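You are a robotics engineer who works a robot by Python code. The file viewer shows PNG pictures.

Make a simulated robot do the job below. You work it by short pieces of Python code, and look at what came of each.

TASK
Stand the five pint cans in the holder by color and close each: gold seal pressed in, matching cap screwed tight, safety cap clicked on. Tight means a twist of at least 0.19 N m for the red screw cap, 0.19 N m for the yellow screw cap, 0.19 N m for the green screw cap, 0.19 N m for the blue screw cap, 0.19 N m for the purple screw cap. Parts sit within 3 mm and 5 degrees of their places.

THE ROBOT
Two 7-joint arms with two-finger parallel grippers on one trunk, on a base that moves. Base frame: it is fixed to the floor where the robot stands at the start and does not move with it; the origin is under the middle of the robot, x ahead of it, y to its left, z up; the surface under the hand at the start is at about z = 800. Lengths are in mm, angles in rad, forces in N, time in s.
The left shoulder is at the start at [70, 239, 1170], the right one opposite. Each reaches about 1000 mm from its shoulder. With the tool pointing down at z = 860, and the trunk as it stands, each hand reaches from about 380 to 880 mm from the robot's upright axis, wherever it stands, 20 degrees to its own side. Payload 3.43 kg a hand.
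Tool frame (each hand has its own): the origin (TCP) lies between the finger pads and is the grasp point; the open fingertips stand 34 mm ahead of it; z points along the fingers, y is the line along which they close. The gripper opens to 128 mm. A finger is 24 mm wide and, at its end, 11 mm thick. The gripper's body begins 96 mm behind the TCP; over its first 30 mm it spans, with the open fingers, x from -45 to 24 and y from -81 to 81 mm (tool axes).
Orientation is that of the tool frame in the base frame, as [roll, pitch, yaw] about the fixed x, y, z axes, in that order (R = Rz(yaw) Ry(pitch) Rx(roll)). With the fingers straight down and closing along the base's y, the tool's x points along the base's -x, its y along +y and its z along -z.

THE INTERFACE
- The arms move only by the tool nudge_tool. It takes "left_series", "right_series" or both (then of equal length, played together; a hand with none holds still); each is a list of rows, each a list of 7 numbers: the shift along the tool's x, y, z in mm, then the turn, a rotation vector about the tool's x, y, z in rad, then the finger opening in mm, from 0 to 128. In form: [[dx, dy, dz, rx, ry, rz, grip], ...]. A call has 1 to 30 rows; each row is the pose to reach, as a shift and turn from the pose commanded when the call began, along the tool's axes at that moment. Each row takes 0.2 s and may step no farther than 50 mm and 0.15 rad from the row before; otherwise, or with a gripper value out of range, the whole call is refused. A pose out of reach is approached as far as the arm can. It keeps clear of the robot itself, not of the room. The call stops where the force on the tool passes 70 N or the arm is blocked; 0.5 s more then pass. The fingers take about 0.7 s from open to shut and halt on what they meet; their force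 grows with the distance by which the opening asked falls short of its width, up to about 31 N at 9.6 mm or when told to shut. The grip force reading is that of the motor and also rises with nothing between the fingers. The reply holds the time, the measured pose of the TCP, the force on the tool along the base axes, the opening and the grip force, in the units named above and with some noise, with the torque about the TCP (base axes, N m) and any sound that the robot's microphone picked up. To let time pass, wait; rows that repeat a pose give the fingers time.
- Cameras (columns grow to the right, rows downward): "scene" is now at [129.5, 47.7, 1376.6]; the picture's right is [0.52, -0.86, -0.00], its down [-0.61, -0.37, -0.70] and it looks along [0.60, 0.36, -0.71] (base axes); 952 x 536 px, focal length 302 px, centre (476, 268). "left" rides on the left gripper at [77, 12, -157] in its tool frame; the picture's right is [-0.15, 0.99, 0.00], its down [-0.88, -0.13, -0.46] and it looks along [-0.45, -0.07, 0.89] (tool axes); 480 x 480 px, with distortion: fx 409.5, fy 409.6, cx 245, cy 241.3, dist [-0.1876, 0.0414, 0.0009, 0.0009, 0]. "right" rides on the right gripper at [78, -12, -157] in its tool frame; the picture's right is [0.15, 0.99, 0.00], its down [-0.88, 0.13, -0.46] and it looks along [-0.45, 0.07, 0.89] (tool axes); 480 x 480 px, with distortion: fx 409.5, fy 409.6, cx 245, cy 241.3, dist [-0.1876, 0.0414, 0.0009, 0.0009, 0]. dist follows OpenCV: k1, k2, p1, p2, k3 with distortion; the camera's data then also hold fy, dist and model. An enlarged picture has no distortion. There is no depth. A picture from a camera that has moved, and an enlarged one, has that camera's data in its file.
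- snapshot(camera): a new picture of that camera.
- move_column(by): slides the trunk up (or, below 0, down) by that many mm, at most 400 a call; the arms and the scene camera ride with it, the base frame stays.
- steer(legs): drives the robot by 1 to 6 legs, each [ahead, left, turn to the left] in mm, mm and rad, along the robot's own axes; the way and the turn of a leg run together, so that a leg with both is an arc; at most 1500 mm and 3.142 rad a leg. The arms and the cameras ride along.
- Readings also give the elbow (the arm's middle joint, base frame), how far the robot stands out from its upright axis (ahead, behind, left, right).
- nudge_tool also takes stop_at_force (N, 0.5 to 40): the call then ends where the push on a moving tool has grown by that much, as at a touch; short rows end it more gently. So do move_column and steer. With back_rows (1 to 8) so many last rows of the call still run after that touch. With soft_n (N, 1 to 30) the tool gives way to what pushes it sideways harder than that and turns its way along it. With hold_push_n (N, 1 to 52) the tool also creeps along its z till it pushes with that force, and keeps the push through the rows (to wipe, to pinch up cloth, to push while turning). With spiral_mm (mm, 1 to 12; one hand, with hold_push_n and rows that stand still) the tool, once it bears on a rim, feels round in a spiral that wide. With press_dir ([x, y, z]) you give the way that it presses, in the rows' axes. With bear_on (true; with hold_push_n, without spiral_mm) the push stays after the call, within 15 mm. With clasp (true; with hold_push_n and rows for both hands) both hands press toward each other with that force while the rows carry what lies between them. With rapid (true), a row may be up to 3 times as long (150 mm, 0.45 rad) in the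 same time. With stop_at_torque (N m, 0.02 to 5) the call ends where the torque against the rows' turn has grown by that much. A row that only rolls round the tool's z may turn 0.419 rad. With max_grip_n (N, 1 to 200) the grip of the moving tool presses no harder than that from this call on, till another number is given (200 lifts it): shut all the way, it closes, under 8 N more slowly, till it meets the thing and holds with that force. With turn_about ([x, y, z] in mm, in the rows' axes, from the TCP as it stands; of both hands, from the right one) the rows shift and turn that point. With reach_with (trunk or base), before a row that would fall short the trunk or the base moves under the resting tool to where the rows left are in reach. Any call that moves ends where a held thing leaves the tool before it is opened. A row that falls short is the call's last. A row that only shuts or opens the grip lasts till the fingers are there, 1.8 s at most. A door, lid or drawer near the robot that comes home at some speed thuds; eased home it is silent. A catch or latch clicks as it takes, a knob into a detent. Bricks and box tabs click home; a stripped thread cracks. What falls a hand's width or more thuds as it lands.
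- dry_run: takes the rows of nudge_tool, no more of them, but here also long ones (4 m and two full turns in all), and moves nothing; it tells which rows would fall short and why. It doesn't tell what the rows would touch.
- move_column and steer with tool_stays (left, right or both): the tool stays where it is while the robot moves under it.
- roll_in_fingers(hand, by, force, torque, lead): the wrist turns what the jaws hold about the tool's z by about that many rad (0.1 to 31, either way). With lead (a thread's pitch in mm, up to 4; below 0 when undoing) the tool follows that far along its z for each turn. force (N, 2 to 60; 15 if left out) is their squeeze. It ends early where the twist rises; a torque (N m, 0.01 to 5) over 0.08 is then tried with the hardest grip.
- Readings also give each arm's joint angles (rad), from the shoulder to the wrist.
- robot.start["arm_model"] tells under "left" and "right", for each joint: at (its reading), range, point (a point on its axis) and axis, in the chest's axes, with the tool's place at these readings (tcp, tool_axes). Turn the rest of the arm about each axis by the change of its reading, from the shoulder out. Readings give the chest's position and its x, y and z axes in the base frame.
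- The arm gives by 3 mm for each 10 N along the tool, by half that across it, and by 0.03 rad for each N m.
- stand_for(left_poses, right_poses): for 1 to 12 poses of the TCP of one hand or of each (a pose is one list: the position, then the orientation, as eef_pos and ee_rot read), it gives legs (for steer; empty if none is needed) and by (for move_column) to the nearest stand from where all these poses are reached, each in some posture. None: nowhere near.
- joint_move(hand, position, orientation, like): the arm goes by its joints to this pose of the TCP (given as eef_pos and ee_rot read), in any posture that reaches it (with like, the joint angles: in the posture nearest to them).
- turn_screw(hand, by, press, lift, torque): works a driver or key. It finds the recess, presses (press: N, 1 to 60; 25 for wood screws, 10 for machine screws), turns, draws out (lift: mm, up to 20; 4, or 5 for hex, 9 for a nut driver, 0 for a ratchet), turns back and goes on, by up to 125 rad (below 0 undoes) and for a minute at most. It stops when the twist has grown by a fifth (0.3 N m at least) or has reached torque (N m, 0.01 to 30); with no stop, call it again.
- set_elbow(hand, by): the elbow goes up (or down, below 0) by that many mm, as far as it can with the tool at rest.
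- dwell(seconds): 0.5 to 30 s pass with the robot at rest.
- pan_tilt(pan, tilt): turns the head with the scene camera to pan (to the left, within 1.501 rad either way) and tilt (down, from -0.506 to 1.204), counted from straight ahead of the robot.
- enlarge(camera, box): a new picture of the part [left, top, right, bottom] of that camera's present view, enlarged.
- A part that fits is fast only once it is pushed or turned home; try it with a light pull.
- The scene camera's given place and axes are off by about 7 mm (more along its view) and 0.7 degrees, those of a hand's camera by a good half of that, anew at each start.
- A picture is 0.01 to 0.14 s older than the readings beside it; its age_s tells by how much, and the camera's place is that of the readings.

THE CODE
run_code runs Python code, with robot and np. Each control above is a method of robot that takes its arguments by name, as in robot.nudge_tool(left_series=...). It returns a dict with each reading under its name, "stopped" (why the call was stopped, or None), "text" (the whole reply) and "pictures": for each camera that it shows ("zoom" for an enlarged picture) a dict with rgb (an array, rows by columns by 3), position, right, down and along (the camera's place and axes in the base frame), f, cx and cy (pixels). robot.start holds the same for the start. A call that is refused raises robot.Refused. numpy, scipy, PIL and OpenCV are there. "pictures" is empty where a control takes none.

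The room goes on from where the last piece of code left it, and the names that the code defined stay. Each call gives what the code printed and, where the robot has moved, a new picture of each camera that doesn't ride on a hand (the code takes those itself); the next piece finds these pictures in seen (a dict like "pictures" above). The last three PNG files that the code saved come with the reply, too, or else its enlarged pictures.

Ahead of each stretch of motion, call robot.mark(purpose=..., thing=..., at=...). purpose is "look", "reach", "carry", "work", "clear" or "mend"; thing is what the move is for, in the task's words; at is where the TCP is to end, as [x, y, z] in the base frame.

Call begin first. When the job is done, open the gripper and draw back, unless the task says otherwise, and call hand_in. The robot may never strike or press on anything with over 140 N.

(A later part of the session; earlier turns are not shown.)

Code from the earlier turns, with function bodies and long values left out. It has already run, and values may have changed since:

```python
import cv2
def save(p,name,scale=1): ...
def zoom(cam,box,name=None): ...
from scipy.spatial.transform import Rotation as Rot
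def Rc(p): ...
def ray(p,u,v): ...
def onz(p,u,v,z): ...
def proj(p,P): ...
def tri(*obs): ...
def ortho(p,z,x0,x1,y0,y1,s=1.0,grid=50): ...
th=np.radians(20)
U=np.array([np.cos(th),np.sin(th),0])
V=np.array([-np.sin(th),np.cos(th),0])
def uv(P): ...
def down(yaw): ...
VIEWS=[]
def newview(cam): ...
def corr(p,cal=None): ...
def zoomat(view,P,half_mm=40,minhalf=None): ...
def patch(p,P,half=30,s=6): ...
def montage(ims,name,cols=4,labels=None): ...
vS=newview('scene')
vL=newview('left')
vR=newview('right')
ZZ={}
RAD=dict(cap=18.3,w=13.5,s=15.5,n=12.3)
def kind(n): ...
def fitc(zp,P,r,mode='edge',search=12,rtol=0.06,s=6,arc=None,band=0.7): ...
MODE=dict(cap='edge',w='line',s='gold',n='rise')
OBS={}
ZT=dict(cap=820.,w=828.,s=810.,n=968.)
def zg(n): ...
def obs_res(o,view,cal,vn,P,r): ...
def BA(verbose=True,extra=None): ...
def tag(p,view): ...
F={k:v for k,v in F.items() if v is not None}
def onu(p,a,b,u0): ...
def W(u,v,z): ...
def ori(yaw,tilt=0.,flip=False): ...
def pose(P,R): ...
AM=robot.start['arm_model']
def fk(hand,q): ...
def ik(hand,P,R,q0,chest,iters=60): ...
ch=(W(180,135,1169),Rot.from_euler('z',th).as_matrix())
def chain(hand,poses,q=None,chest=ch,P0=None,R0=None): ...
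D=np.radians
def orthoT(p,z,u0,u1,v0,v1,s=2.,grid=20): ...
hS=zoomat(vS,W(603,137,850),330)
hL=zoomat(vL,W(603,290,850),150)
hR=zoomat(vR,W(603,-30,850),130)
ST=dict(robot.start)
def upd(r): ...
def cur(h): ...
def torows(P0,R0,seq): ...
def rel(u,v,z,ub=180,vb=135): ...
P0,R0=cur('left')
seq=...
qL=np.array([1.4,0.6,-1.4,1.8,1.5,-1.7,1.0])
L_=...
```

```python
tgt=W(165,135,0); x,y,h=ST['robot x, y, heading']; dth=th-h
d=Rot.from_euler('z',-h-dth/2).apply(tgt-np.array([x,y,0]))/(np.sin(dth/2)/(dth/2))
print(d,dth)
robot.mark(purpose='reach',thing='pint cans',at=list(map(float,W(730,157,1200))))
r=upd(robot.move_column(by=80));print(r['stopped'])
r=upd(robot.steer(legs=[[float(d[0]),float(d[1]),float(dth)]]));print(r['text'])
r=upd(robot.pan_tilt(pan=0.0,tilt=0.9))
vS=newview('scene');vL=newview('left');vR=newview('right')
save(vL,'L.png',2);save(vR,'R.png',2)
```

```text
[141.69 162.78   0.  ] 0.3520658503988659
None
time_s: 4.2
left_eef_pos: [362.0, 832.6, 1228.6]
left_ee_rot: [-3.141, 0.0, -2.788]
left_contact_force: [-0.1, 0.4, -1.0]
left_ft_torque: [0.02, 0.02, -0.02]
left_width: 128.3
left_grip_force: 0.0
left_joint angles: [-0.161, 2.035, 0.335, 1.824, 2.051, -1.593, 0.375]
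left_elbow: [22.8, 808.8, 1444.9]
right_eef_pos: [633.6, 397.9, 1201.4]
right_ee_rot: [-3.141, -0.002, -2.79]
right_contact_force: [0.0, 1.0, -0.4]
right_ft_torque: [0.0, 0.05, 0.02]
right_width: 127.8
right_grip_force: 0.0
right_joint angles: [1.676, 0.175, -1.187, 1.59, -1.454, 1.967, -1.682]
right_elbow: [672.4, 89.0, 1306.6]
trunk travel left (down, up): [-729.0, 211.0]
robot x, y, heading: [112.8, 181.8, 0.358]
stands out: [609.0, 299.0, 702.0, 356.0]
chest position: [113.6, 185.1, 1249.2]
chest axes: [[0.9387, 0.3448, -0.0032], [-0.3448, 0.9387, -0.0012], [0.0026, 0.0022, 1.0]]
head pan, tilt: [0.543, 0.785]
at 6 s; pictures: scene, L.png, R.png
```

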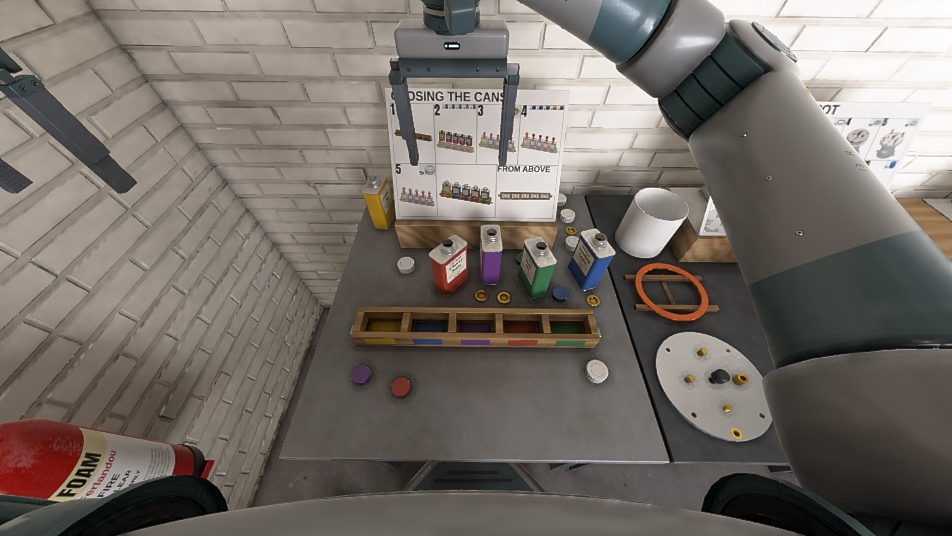

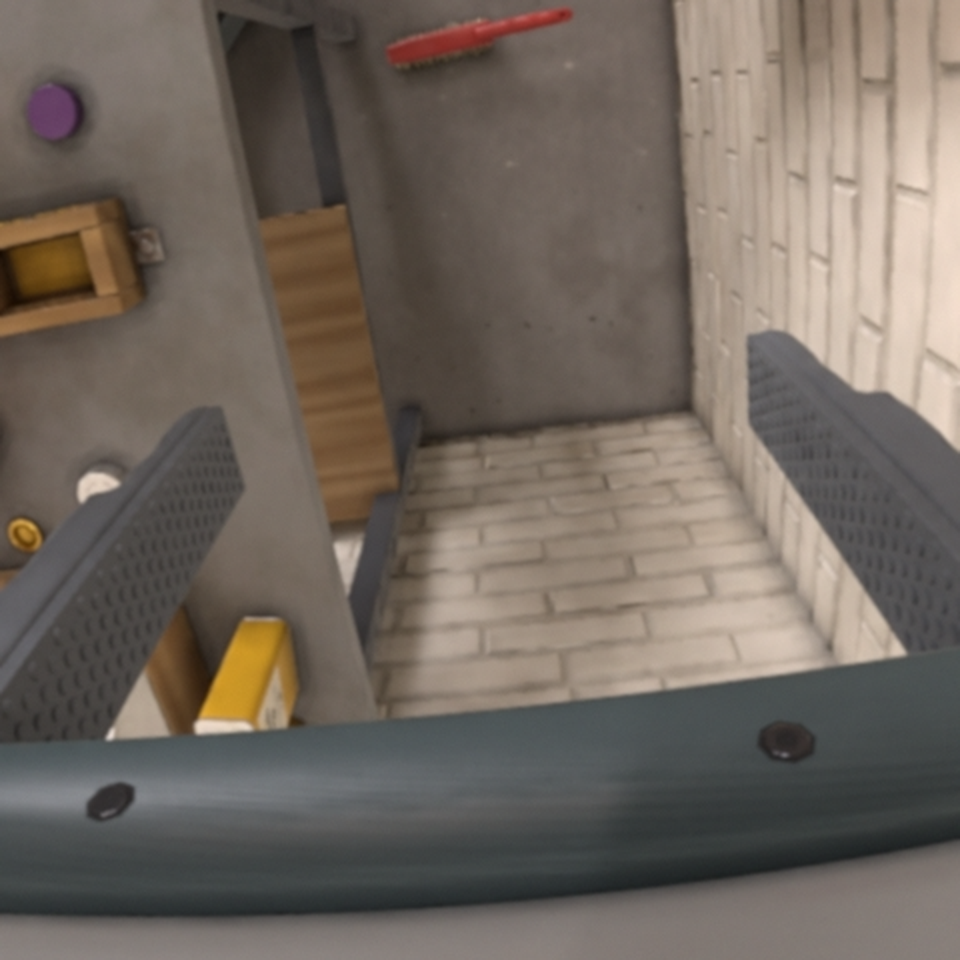

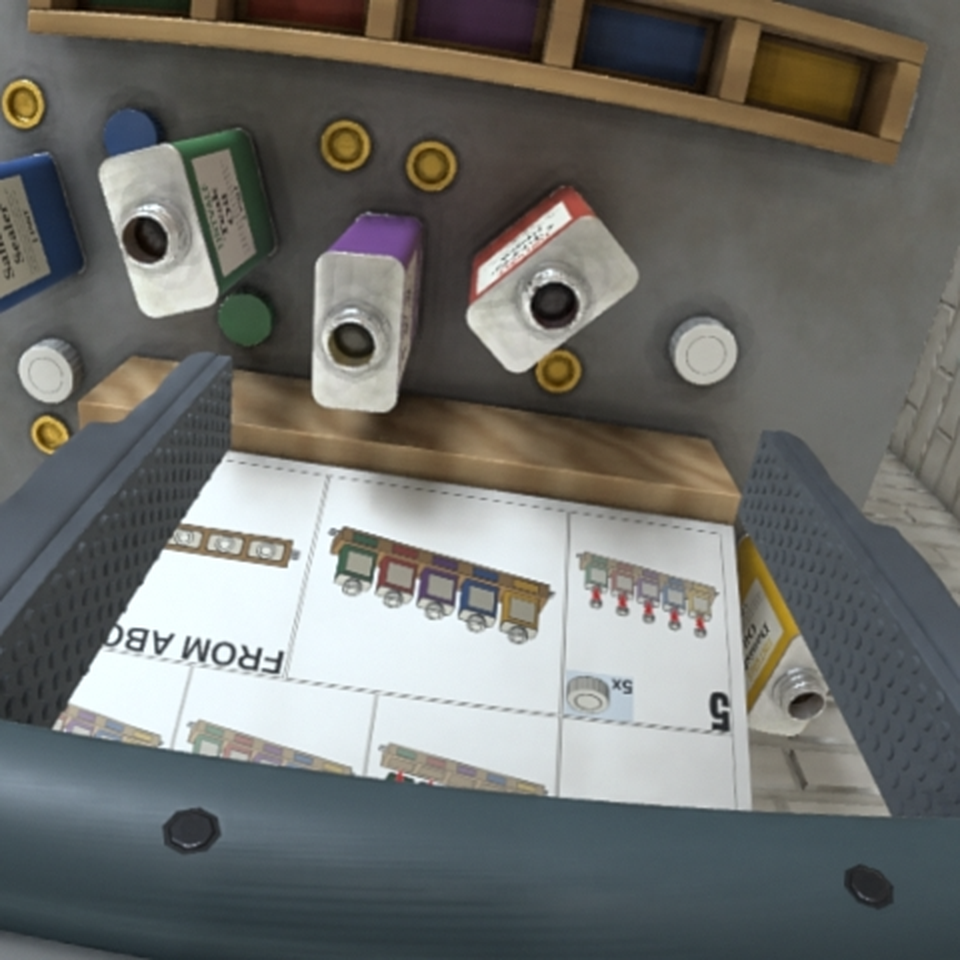

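```python
S=corr(vS)
for v0 in(800,870,940):
    out=[]
    for a,b in[(0,425),(0,490),(205,455),(205,490)]:
        o,d=ray(S,a,b);out.append(uv(o+d*(v0-o@V)/(d@V)).round())
    print(v0,out)
F['cap_g']=onz(corr(vR),123,158.5,ZT['cap']);F['s_e']=onz(corr(vR),25,217,ZT['s']);F['w_3']=onz(corr(vR),23.5,186,ZT['w'])
def observe(view,names,search=8,show=True,minn=30,half=None,fname='m1.png',cols=6,arc=None):
    ims=[];lab=[];res={}
    for n in names:
        k=kind(n);P=np.array(F[n],float)
        z=zoomat(view,P,half or (RAD[k]*1.3+search+14))
        if z is None: continue
        ZZ[n,view['vid']]=z
        o=fitc(z,P,RAD[k],MODE[k],search=search,rtol=0.03,arc=arc)
        if o is None: continue
        good=o['n']>=minn
        if good: OBS[n,view['vid']]=o
        res[n]=o
        ims.append(o['vis']);lab.append(f"{n} v{view['vid']} n{o['n']}"+('' if good else ' X'))
        print(n,view['vid'],(o['c']-P)[:2].round(1),round(o['r'],2),o['n'],end=' | ')
    print()
    if show and ims: montage(ims,fname,cols,lab)
    return res
_=observe(vS,['cap_r','cap_p','cap_b','w_l','w_r','w_1','w_2','w_3','s_a','s_b','s_c','s_e','n_r','n_p','n_g','n_b','n_y'],minn=45)
_=observe(vR,['cap_g','w_l','w_3','s_a','s_b','s_c','s_d','s_e','n_r','n_p','n_g','n_y'],fname='m2.png',minn=45)
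_=observe(vL,['cap_p','s_d','w_l'],show=False,minn=45)
a=zoomat(vL,W(1040,410,830),80);b=zoomat(vR,W(1040,400,860),80)
montage([a['rgb'],b['rgb']]+[o['vis'] for o in _.values()],'m3.png',3)
```

```text
800 [array([388., 800., 974.]), array([316., 800., 918.]), array([395., 800., 568.]), array([326., 800., 514.])]
870 [array([397., 870., 924.]), array([317., 870., 862.]), array([405., 870., 475.]), array([329., 870., 416.])]
940 [array([406., 940., 874.]), array([319., 940., 806.]), array([414., 940., 382.]), array([331., 940., 317.])]
cap_r 3 [1.3 0.7] 18.42 50 | cap_p 3 [1.2 1. ] 18.38 57 | cap_b 3 [0.8 0.2] 18.45 60 | w_l 3 [0.9 0.7] 13.41 72 | w_r 3 [1.  0.6] 13.44 72 | w_1 3 [-0.7 -0.9] 13.58 47 | w_2 3 [-0.2 -1.1] 13.46 69 | w_3 3 [4.6 0. ] 13.47 61 | s_a 3 [1.2 1.1] 15.98 70 | s_b 3 [0.9 0.2] 16.04 72 | s_c 3 [0.9 0.5] 15.93 64 | s_e 3 [3.5 0.7] 15.99 55 | n_r 3 [1.2 1.1] 12.11 72 | n_p 3 [1.1 1. ] 12.14 62 | n_g 3 [1. 1.] 12.14 63 | n_b 3 [-0.1  1.2] 12.18 61 | n_y 3 [0.1 1.1] 12.19 63 | 
cap_g 5 [ 1.6 -0.2] 18.78 54 | w_l 5 [-0.3  1.7] 13.45 72 | w_3 5 [ 3.1 -0.5] 13.5 72 | s_a 5 [-0.3  1.2] 15.77 72 | s_b 5 [-0.7  0.2] 15.79 72 | s_c 5 [-0.8 -0.3] 15.76 66 | s_d 5 [-0.6  1.4] 15.86 63 | s_e 5 [1.3 0.3] 15.88 52 | n_r 5 [1.1 2. ] 12.19 71 | n_p 5 [1.  1.4] 12.19 72 | n_g 5 [0.8 0.8] 12.2 72 | n_y 5 [0.4 2.6] 12.19 60 | 
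cap_p 4 [-0.5  4.9] 18.37 50 | s_d 4 [-1.   4.1] 15.9 58 | w_l 4 [-0.7  3.8] 13.52 40 |
at 6 s; pictures: m1.png, m2.png, m3.png
```

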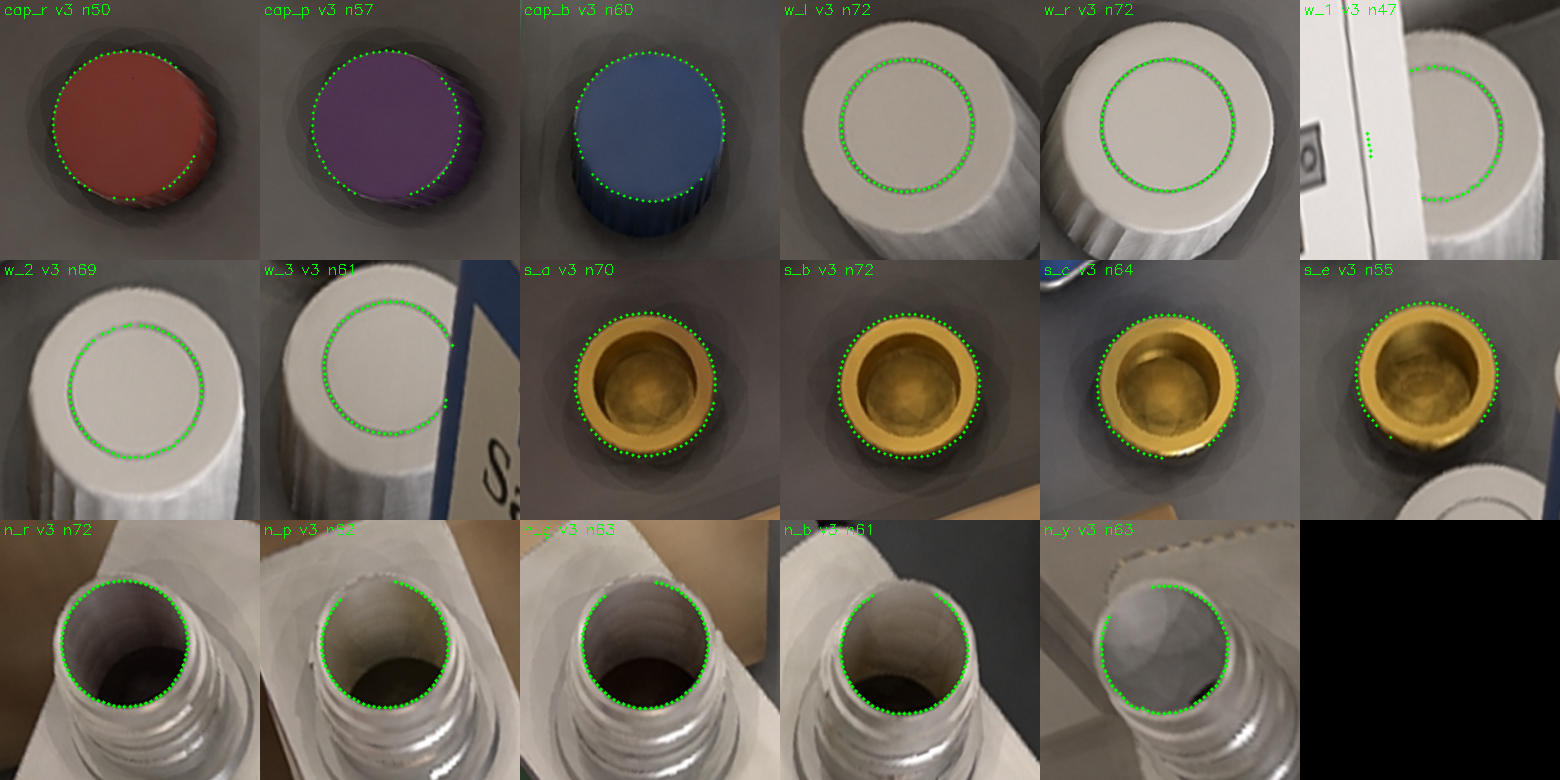

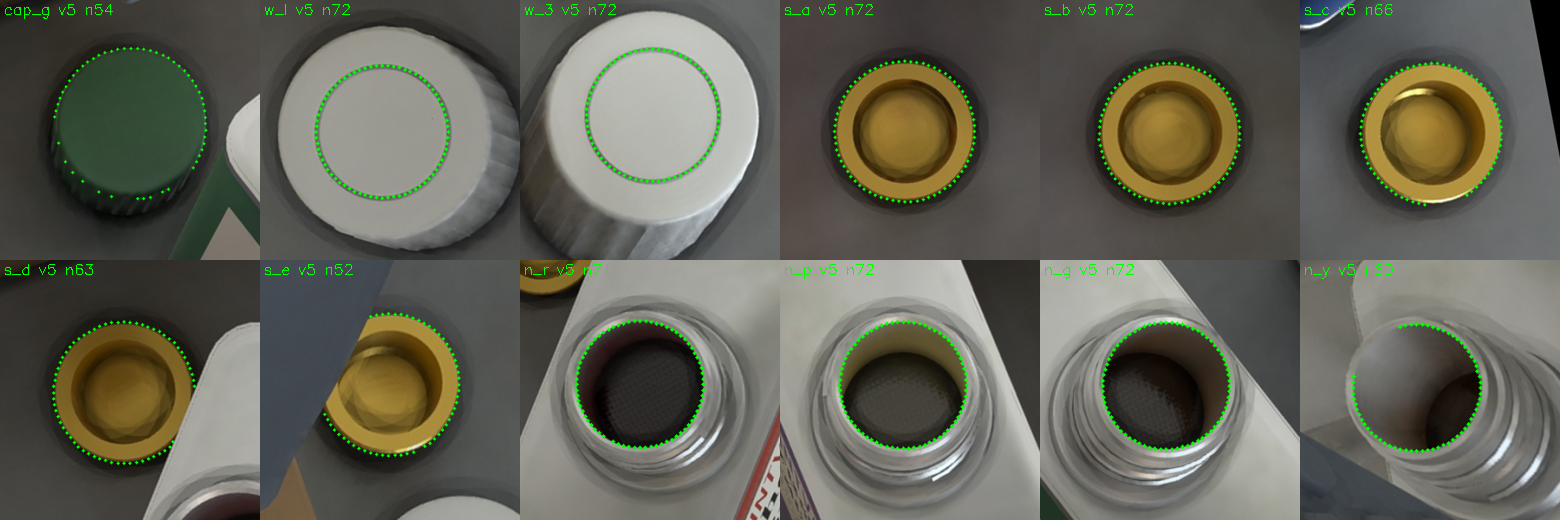

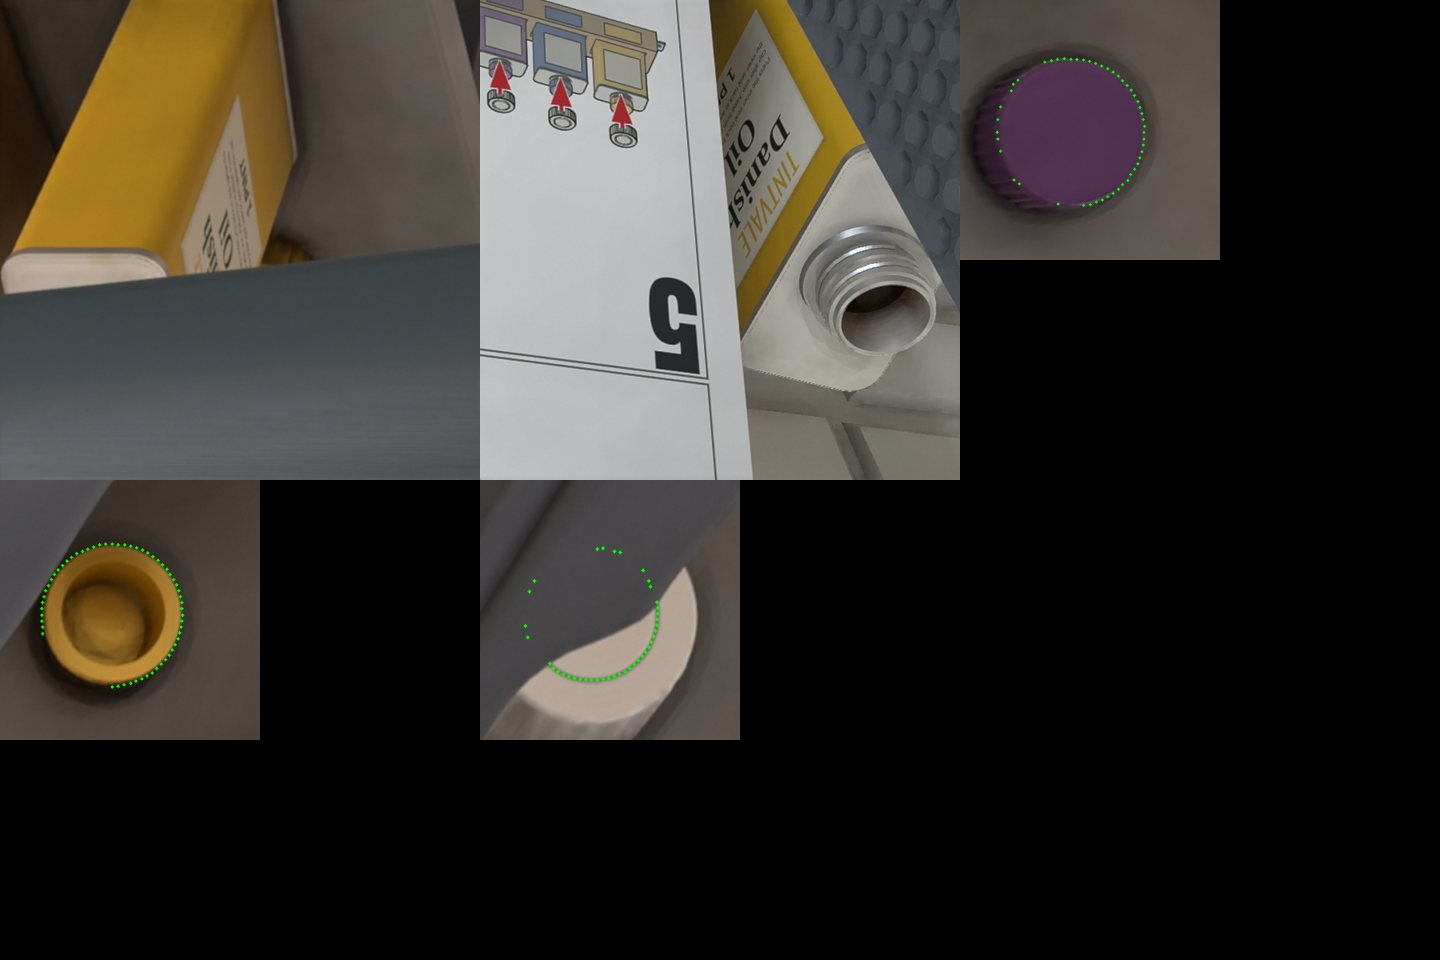

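```python
BA()
P=onz(corr(a),287,245,807);print('yellow cap front',uv(P))
# rounded-rectangle fit on a plane
def rrect(L,Wd,rc,n=24):
    t=np.linspace(-1,1,n);P=[];Nn=[]
    for sg in(1,-1):
        P+=[np.c_[t*(L/2-rc),np.full(n,sg*Wd/2)]];Nn+=[np.tile([0,sg],(n,1))]
        P+=[np.c_[np.full(n//2,sg*L/2),np.linspace(-1,1,n//2)*(Wd/2-rc)]];Nn+=[np.tile([sg,0],(n//2,1))]
    return np.concatenate(P),np.concatenate(Nn).astype(float)
def cantop(zp,P,yaw,s=5,half=60):
    "ortho picture of the plane, can's long axis up"
    q=corr(zp);g=np.arange(half,-half,-1/s);A,B=np.meshgrid(g,g,indexing='ij')
    e1=np.array([np.cos(yaw),np.sin(yaw),0]);e2=np.array([-np.sin(yaw),np.cos(yaw),0])
    m=proj(q,P+A[...,None]*e1+B[...,None]*e2).astype(np.float32)
    return cv2.remap(np.ascontiguousarray(q['rgb']),m[...,0],m[...,1],cv2.INTER_CUBIC)
def drawrect(im,L,Wd,s=5,half=60,col=(0,255,0)):
    im=im.copy()
    for a in(-L/2,L/2): im[int(round((half-a)*s)),::3]=col
    for b in(-Wd/2,Wd/2): im[::3,int(round((half-b)*s))]=col
    return im
YAW=dict(n_r=D(-22),n_p=D(22),n_g=D(35),n_b=D(35),n_y=D(9))
ims=[];lab=[]
for n,v in[('n_r',vR),('n_p',vR),('n_g',vR),('n_b',vS),('n_y',vS),('n_y',VIEWS[0])]:
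    P=np.array(F[n]);P[2]-=19
    z=zoomat(v,P,65) if v['vid']>0 else ZZ['topn_y',0]
    ZZ['top'+n,v['vid']]=z
    ims.append(drawrect(cantop(z,P,YAW[n],4),85,44,4));lab.append(n)
montage(ims,'m1.png',3,lab)
hS=[zoomat(vS,W(611,v,853),110) for v in(290,130,-30)]
hR2=[zoomat(vR,W(615,v,853),90) for v in(290,130,-30)]
montage([orthoT(corr(h),854,570,660,v-110,v+110,3.4,10) for hh in(hS,) for h,v in zip(hh,(290,130,-30))]+[orthoT(corr(hL),854,570,660,180,400,3.4,10),orthoT(corr(hR),854,570,660,-140,80,3.4,10),orthoT(corr(hR2[0]),854,570,660,180,400,3.4,10)],'m2.png',2)
```

```text
cost 27.9 nobs 159
scene [ 4.19 -0.46 -7.42] [-9.33  5.   -0.4 ] sd [1.41 1.65 1.73 1.63 1.88 1.75]
left [ 2.78  0.9  -0.81] [ 5.8  -2.19 -5.04] sd [1.46 1.6  1.84 2.06 1.94 1.73]
right [-0.72 -3.06  1.28] [-1.95 -1.64  1.01] sd [1.5  1.63 1.89 2.01 1.5  1.71]
{'cap': (818.2, 2.1), 'n': (956.8, 2.0), 's': (810.6, 2.2), 'w': (823.5, 2.2)} {'cap': 18.64, 'n': 12.22, 's': 15.9, 'w': 13.5}
cap_b [695.64 165.93 818.21] [2.19 1.7 ] [710.44 -82.  ]
cap_g [773.64 282.29 818.21] [2.36 1.82] [823.53   0.66]
cap_p [351.35 521.   818.21] [1.54 1.38] [508.35 369.41]
cap_r [356.96 430.2  818.21] [1.53 1.34] [482.57 282.17]
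n_b [776.32 120.58 956.82] [2.22 1.78] [ 770.74 -152.21]
n_g [704.27 240.29 956.82] [2.01 1.66] [743.98 -15.07]
n_p [706.15 356.56 956.82] [2.   1.65] [785.51  93.54]
n_r [639.62 436.86 956.82] [1.87 1.58] [750.46 191.75]
n_y [787.56 719.65 956.82] [2.3  2.05] [986.2  406.89]
s_a [625.54 349.54 810.64] [2.   1.59] [707.37 114.51]
s_b [639.15 294.87 810.64] [2.03 1.61] [701.46  58.49]
s_c [707.54  83.59 810.64] [2.23 1.75] [ 693.46 -163.45]
s_d [707.56 491.27 810.64] [2.2  1.76] [832.92 219.64]
s_e [933.77 174.17 810.64] [2.82 2.04] [ 937.03 -155.7 ]
w_1 [1057.72  234.94  823.53] [3.23 2.19] [1074.28 -140.99]
w_2 [989.41 196.6  823.53] [3.  2.1] [ 996.98 -153.65]
w_3 [879.07 162.52 823.53] [2.63 1.94] [ 881.64 -147.94]
w_l [644.64 571.32 823.53] [2.06 1.73] [801.16 316.39]
w_r [528.15  58.26 823.53] [1.84 1.53] [ 516.22 -125.89]
yellow cap front [1065.48  411.9   807.  ]
at 6 s; pictures: m1.png, m2.png
```

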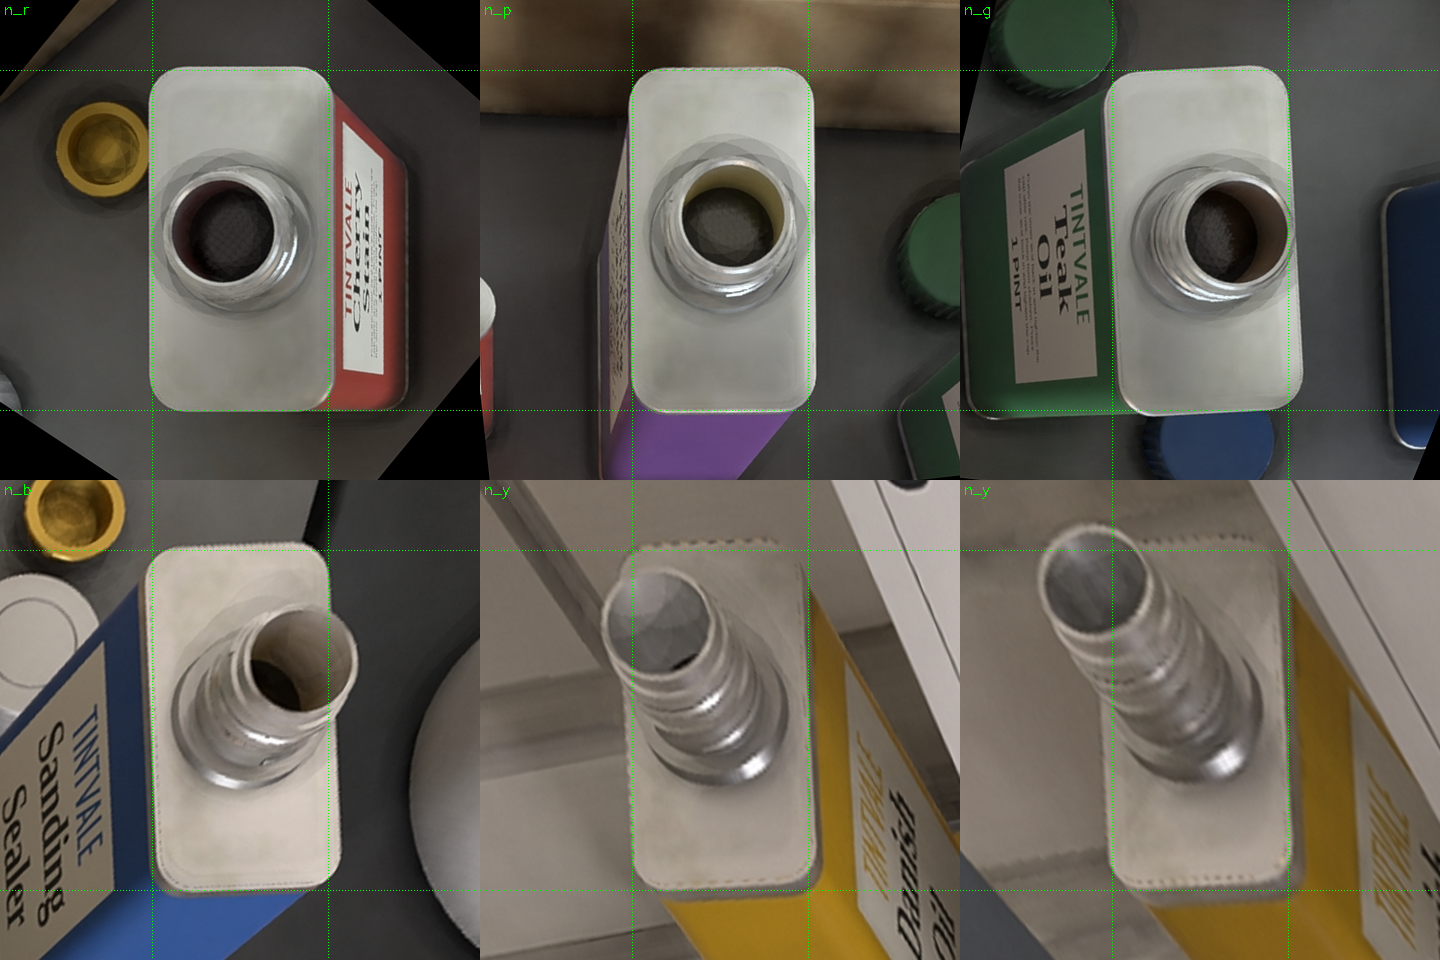

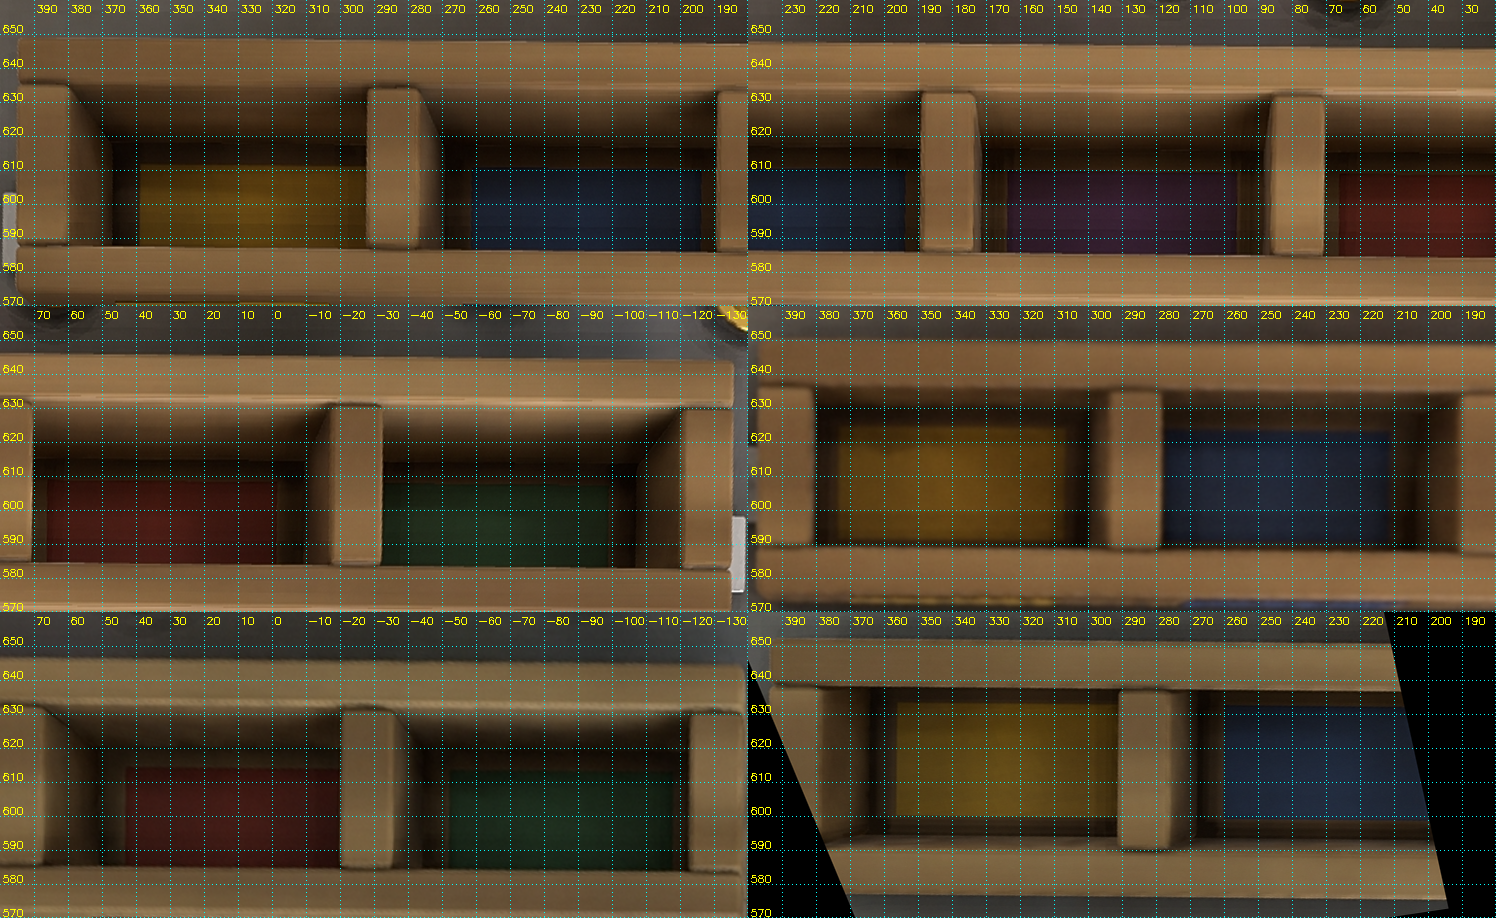

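```python
YAW=dict(n_r=D(-21.8),n_p=D(22.4),n_g=D(37.6),n_b=D(37.5),n_y=D(10.9))
GR=dict(left=128.,right=128.)
def lerp(a,b,t):
    return (a[0]+(b[0]-a[0])*t,Rot.from_rotvec((b[1]*a[1].inv()).as_rotvec()*t)*a[1],a[2]+(b[2]-a[2])*t)
def dense(pts,blend):
    out=[pts[0]]
    def seg(a,b):
        for t in np.linspace(0,1,25)[1:]: out.append(lerp(a,b,t))
    last=pts[0]
    for i in range(1,len(pts)-1):
        bl=blend[i-1] if np.ndim(blend) else blend
        l0=np.linalg.norm(pts[i][0]-pts[i-1][0])+1e-6;l1=np.linalg.norm(pts[i+1][0]-pts[i][0])+1e-6
        a=lerp(pts[i],pts[i-1],min(0.5,bl/l0));b=lerp(pts[i],pts[i+1],min(0.5,bl/l1))
        seg(last,a)
        for t in np.linspace(0,1,17)[1:]: out.append(lerp(lerp(a,pts[i],t),lerp(pts[i],b,t),t))
        last=b
    seg(last,pts[-1]);return out
def plan(h,wps,v=42,w=0.13,blend=40,n=None,start=None,ramp=2.5):
    P0,R0=start or cur(h); pts=[(P0,R0,GR[h])]
    for wp in wps: pts.append((np.array(wp[0],float),wp[1] if wp[1] is not None else pts[-1][1],wp[2] if len(wp)>2 and wp[2] is not None else pts[-1][2]))
    d=dense(pts,blend)
    s=np.r_[0,np.cumsum([max(np.linalg.norm(b[0]-a[0])/v,(b[1]*a[1].inv()).magnitude()/w,1e-6) for a,b in zip(d,d[1:])])]
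    Ltot=s[-1]
    N=int(np.ceil(Ltot+ramp)) if Ltot>ramp else max(1,int(np.ceil(2*np.sqrt(Ltot*ramp))))
    if n: N=max(N,n)
    tt=(np.arange(N*20)+.5)/20;vel=np.minimum(1,np.minimum(tt,N-tt)/ramp);c=np.cumsum(vel);c=c/c[-1]*Ltot
    seq=[]
    for k in range(1,N+1):
        x=c[k*20-1];i=min(np.searchsorted(s,x),len(d)-1);i=max(i,1);seq.append(lerp(d[i-1],d[i],np.clip((x-s[i-1])/(s[i]-s[i-1]),0,1)))
    return seq
LOG=[]
def report(h,r,goal=None):
    P,R=cur(h);t=f"{h}: uvz {uv(P).round(1)} w {r[h+'_width']} gf {r[h+'_grip_force']} F {r[h+'_contact_force']} T {r[h+'_ft_torque']} q {np.round(r[h+'_joint angles'],2)} elbow {uv(np.array(r[h+'_elbow'])).round()}"
    if goal is not None: t+=f"\n   err uvz {uv(P-goal[0]).round(1)} rot(mrad) {(uv((R*goal[1].inv()).as_rotvec())*1e3).round(1)}"
    print(t)
def extra_text(r):
    for l in r['text'].split('\n'):
        if not l.startswith(('left_','right_','time_s','trunk travel','robot x','stands out','chest','head pan')): print('   >>',l)
def run(seqs,check=True,starts=None,**kw):
    n=max(len(s) for s in seqs.values());args={}
    for h,s in seqs.items():
        s=s+[s[-1]]*(n-len(s));args[h+'_series']=torows(*((starts or {}).get(h) or cur(h)),s)
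    assert n<=30,n
    if check:
        t=robot.dry_run(**args)['text']
        if 'short' in t and 'no row' not in t.lower(): print('DRY:',t);return None
    r=upd(robot.nudge_tool(**args,**kw))
    for h,s in seqs.items():
        GR[h]=s[-1][2];report(h,r,s[-1])
    print('rows',n,'t',r['time_s'],'stopped',r['stopped']);extra_text(r);LOG.append(r['text'])
    return r
def go(h,wps,v=42,w=0.13,blend=40,check=True,n=None,**kw): return run({h:plan(h,wps,v,w,blend,n)},check,**kw)
def mark(p,t,at): robot.mark(purpose=p,thing=t,at=[float(x) for x in at])
def at(P,z): return np.array([P[0],P[1],z],float)
s=plan('right',[(at(F['n_g'],1090),ori(YAW['n_g']),76),(at(F['n_g'],1010),None)],blend=60)
print(len(s),robot.dry_run(right_series=torows(*cur('right'),s))['text'])
mark('reach','green can',at(F['n_g'],925))
r=run({'right':s},check=False)
vR=newview('right');save(vR,'R.png',2)
_=observe(vR,['cap_g','cap_b','w_3','s_a','s_b','s_c','s_e','n_p','n_g','n_b'],minn=45)
```

```text
10 every row is in reach
right: uvz [ 741.7  -15.8 1010.5] w 75.5 gf 0.1 F [0.2, 0.4, 0.3] T [0.02, -0.01, 0.01] q [ 1.56  0.63 -1.54  1.88 -1.58  1.59 -2.19] elbow [ 604. -329. 1241.]
   err uvz [-2.3 -0.8  0.5] rot(mrad) [ 1.9  2.7 -1.7]
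rows 10 t 9.0 stopped None
   >> right joints allow a turn about the tool's z of: [5.061, -0.698]
cap_g 6 [7.9 6.7] 19.58 24 | cap_b 6 [-0.8 -0.2] 18.78 65 | w_3 6 [-0.4  0.3] 13.49 67 | s_a 6 [-0.3 -0. ] 15.87 72 | s_b 6 [-0.4 -0.1] 15.8 72 | s_c 6 [-0.2  0.2] 15.64 67 | s_e 6 [-0.6  0.3] 15.8 71 | n_p 6 [-0.2 -6.5] 12.26 30 | n_g 6 [-0.3 -0.3] 12.22 72 |
at 9 s; pictures: scene, R.png, m1.png
```

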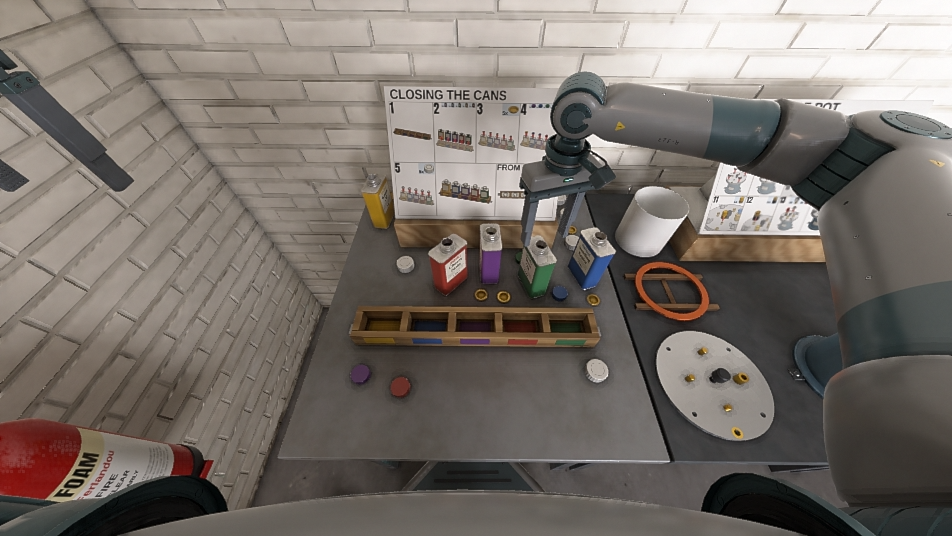

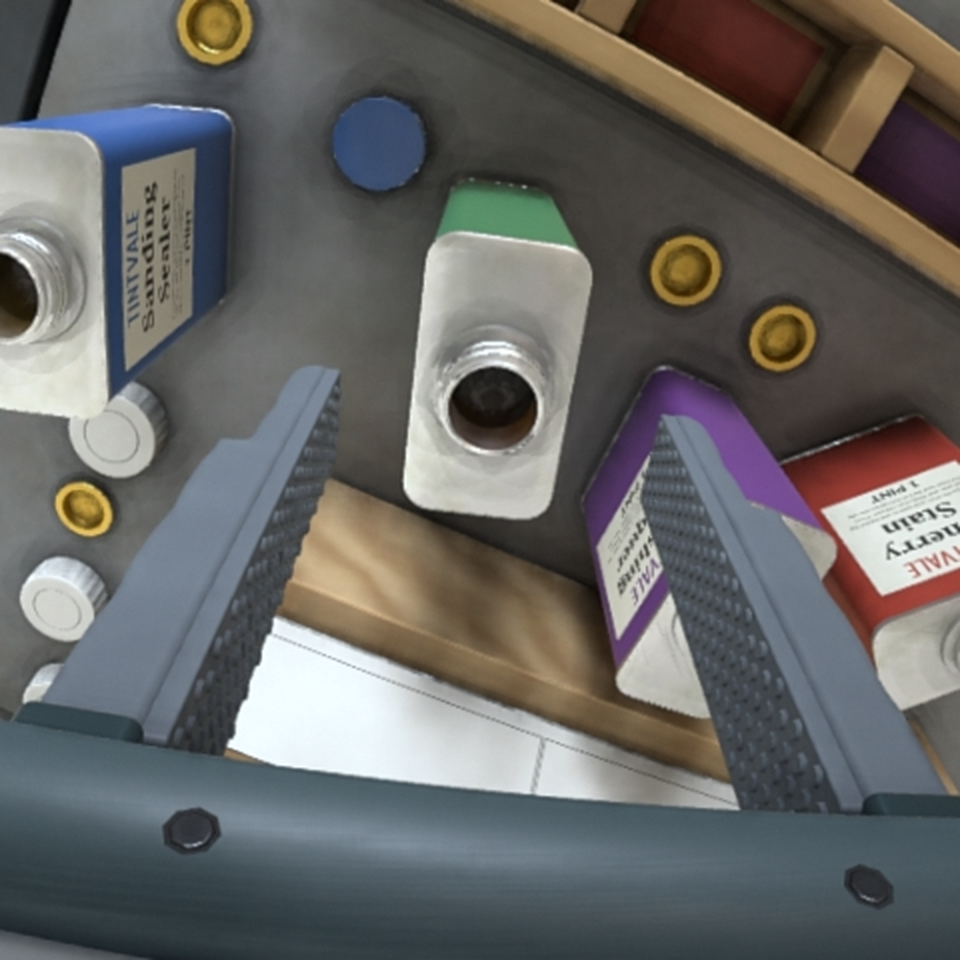

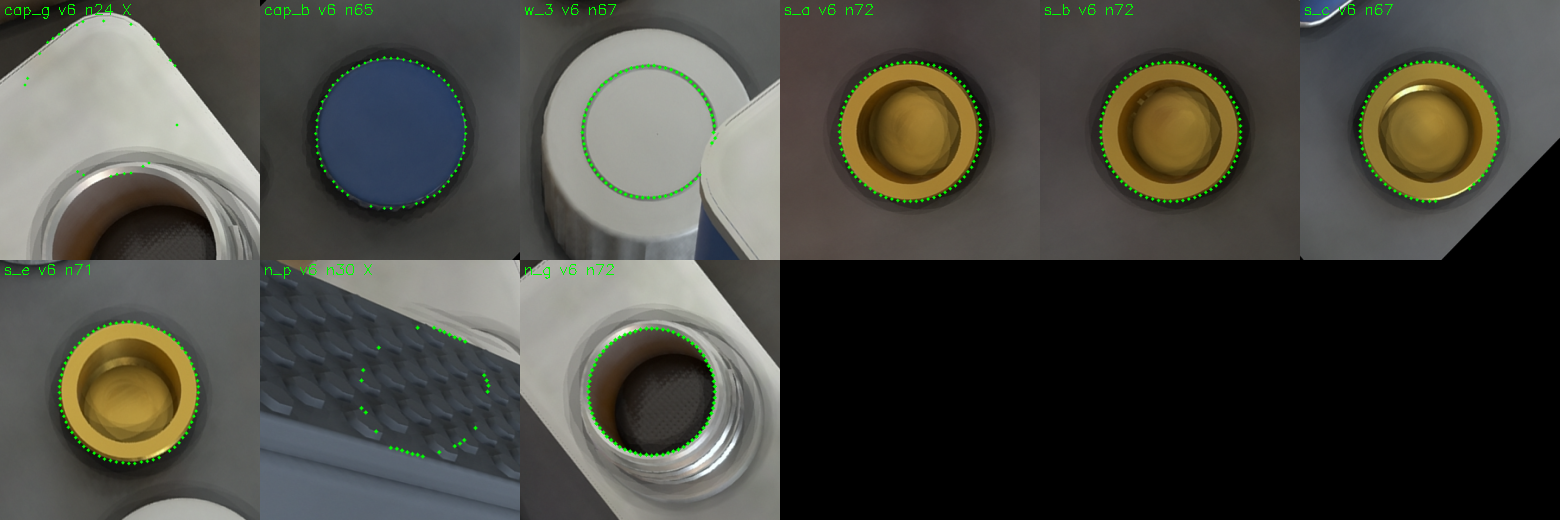

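```python
_=observe(vR,['w_2'],show=False,minn=45)
BA(['n_g'])
def toolof(view):
    return view['tool']
vR['tool']=cur('right')
P,R=cur('right');w=ST['right_width']
za=zoomat(vR,P+R.apply([0,-w/2,30]),22);zb=zoomat(vR,P+R.apply([0,w/2,30]),22)
def drawpts(z,pts,sc=1.5):
    im=cv2.resize(z['rgb'],None,fx=sc,fy=sc,interpolation=cv2.INTER_CUBIC)
    im=np.clip(im.astype(float)*1.6,0,255).astype(np.uint8)
    for X in pts:
        c=(proj(corr(z),X)+.5)*sc-.5;cv2.drawMarker(im,(int(round(c[0])),int(round(c[1]))),(0,255,0),cv2.MARKER_CROSS,9,1)
    return im
montage([drawpts(z,[P+R.apply([x,sg*(w/2+t),zz]) for x in(-12,12) for zz in(34,24) for t in((0,11) if x>0 else (0,))]) for z,sg in((za,-1),(zb,1))],'m1.png',2)
print(za['cx'],za['cy'],za['f'])
```

```text
w_2 6 [-0.4  0.3] 13.5 72 | 
cost 32.8 nobs 183
scene [ 4.59 -0.52 -7.46] [-9.79  4.77 -0.06] sd [1.15 1.51 1.63 1.53 1.66 1.52]
left [ 2.77  1.07 -0.62] [ 6.44 -2.5  -5.29] sd [1.1  1.36 1.76 1.92 1.61 1.49]
right [-1.09 -2.65  1.48] [-0.61 -1.62  1.48] sd [0.94 1.16 1.76 1.41 1.29 1.31]
{'cap': (818.3, 1.9), 'n': (956.4, 1.9), 's': (810.3, 2.0), 'w': (823.3, 2.0)} {'cap': 18.66, 'n': 12.23, 's': 15.85, 'w': 13.5}
n_g [704.42 239.94 956.4 ] [0.94 0.99] [744.   -15.45]
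629.8 411.3 2114.5
at 9 s; pictures: m1.png
```

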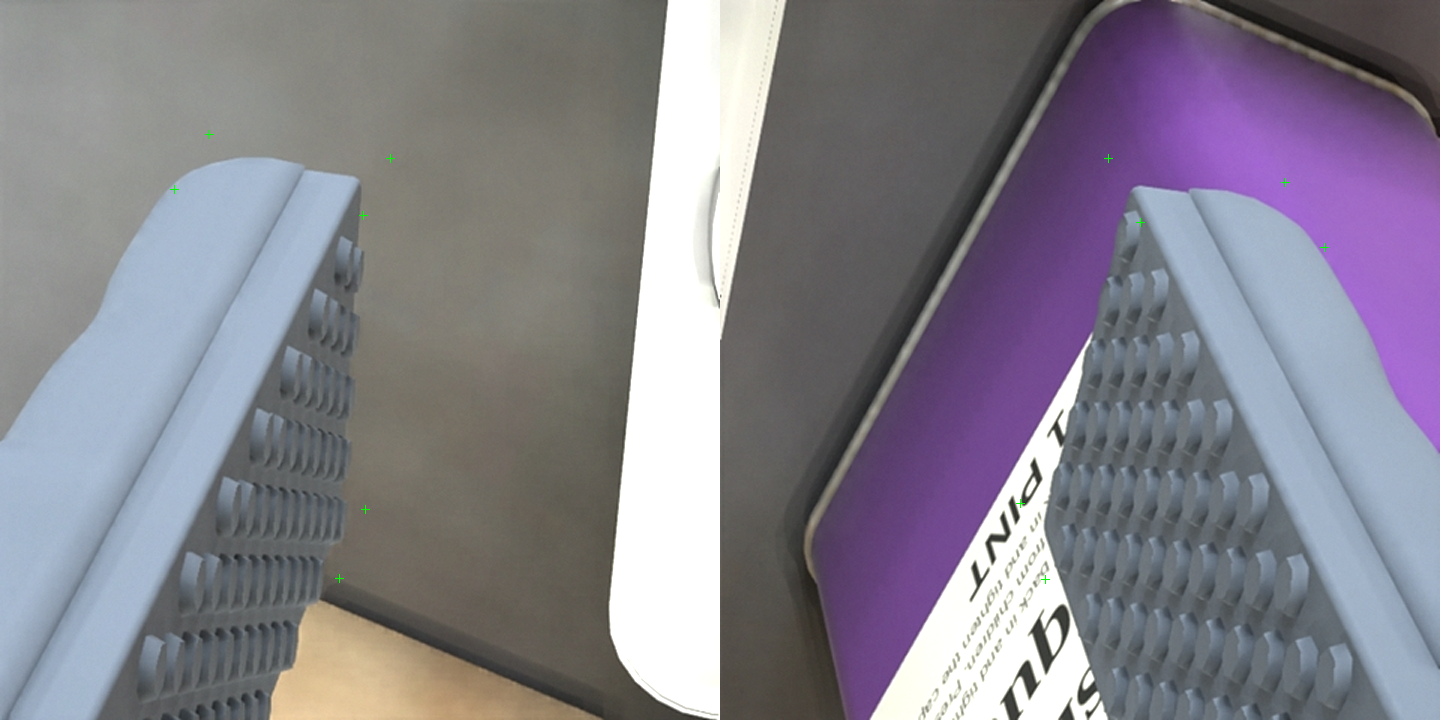

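```python
def grip(h,g,rows=1,**kw):
    r=upd(robot.nudge_tool(**{h+'_series':[[0,0,0,0,0,0,float(g)]]*rows},**kw));GR[h]=g;report(h,r);print('stopped',r['stopped']);extra_text(r);return r
mark('reach','green can',at(F['n_g'],922))
r=go('right',[(at(F['n_g'],922),ori(YAW['n_g']))],v=35)
vR=newview('right');vR['tool']=cur('right')
_=observe(vR,['n_g','cap_b','s_a','s_b','s_c','w_3'],minn=45)
P,R=cur('right');print('neck in tool',R.inv().apply(_['n_g']['c']-P))
```

```text
right: uvz [744.3 -15.7 922.2] w 75.5 gf 0.0 F [0.3, -1.2, 0.4] T [0.01, -0.01, -0.03] q [ 1.43  0.62 -1.6   1.85 -1.72  1.49 -2.2 ] elbow [ 601. -324. 1192.]
   err uvz [ 0.3 -0.3  0.2] rot(mrad) [ 1.6 -3.7 -2.7]
rows 6 t 10.7 stopped None
   >> right joints allow a turn about the tool's z of: [5.411, -0.698]
n_g 7 [ 0.5 -1.7] 12.25 65 | cap_b 7 [ 0.3 -2.2] 18.81 63 | s_a 7 [ 0.6 -2.3] 15.82 72 | s_b 7 [ 0.6 -2.2] 15.82 72 | s_c 7 [ 0.5 -2.4] 15.7 45 | w_3 7 [ 0.8 -2.3] 13.52 72 | 
neck in tool [  0.73  -1.33 -34.2 ]
at 11 s; pictures: scene, m1.png
```

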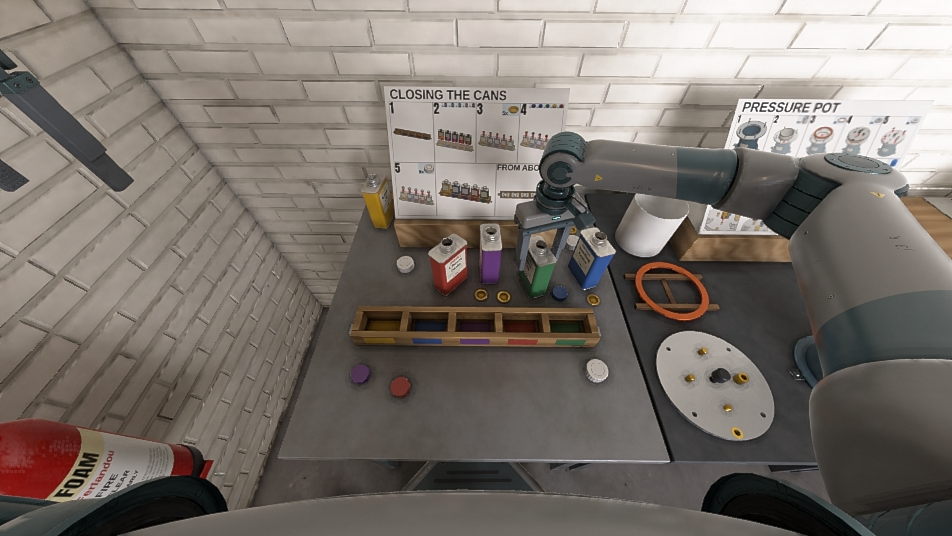

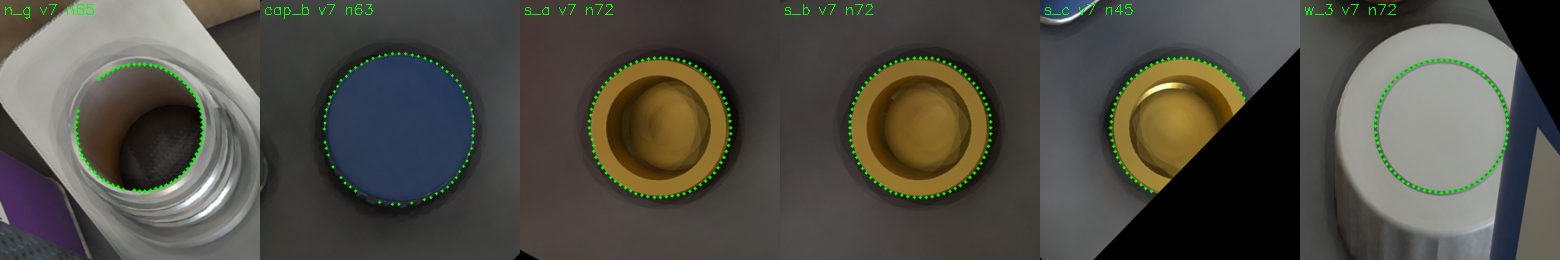

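```python
for i in range(3):
    v=newview('right');print(v['position'],v['right'].tolist(),v['age_s'])
    _=observe(v,['n_g','s_a','w_3'],show=False,minn=100)
r=robot.snapshot(camera='right');print(r['text'],r.keys())
```

```text
[ 650.3  181.  1077.9] [-0.7183, 0.6957, -0.0021] 0.109
n_g 8 [ 0.5 -1.7] 12.25 65 | s_a 8 [ 0.6 -2.3] 15.82 72 | w_3 8 [ 0.8 -2.3] 13.52 72 | 
[ 650.3  181.  1077.9] [-0.7183, 0.6957, -0.0021] 0.109
n_g 9 [ 0.5 -1.7] 12.25 65 | s_a 9 [ 0.6 -2.3] 15.83 72 | w_3 9 [ 0.8 -2.3] 13.52 72 | 
[ 650.3  181.  1077.9] [-0.7183, 0.6957, -0.0021] 0.109
n_g 10 [ 0.5 -1.7] 12.25 65 | s_a 10 [ 0.6 -2.3] 15.82 72 | w_3 10 [ 0.8 -2.3] 13.52 72 | 
taken dict_keys(['stopped', 'text', 'taken', 'pictures'])
at 11 s; pictures: 175_zoom.png, 176_zoom.png, 177_zoom.png
```

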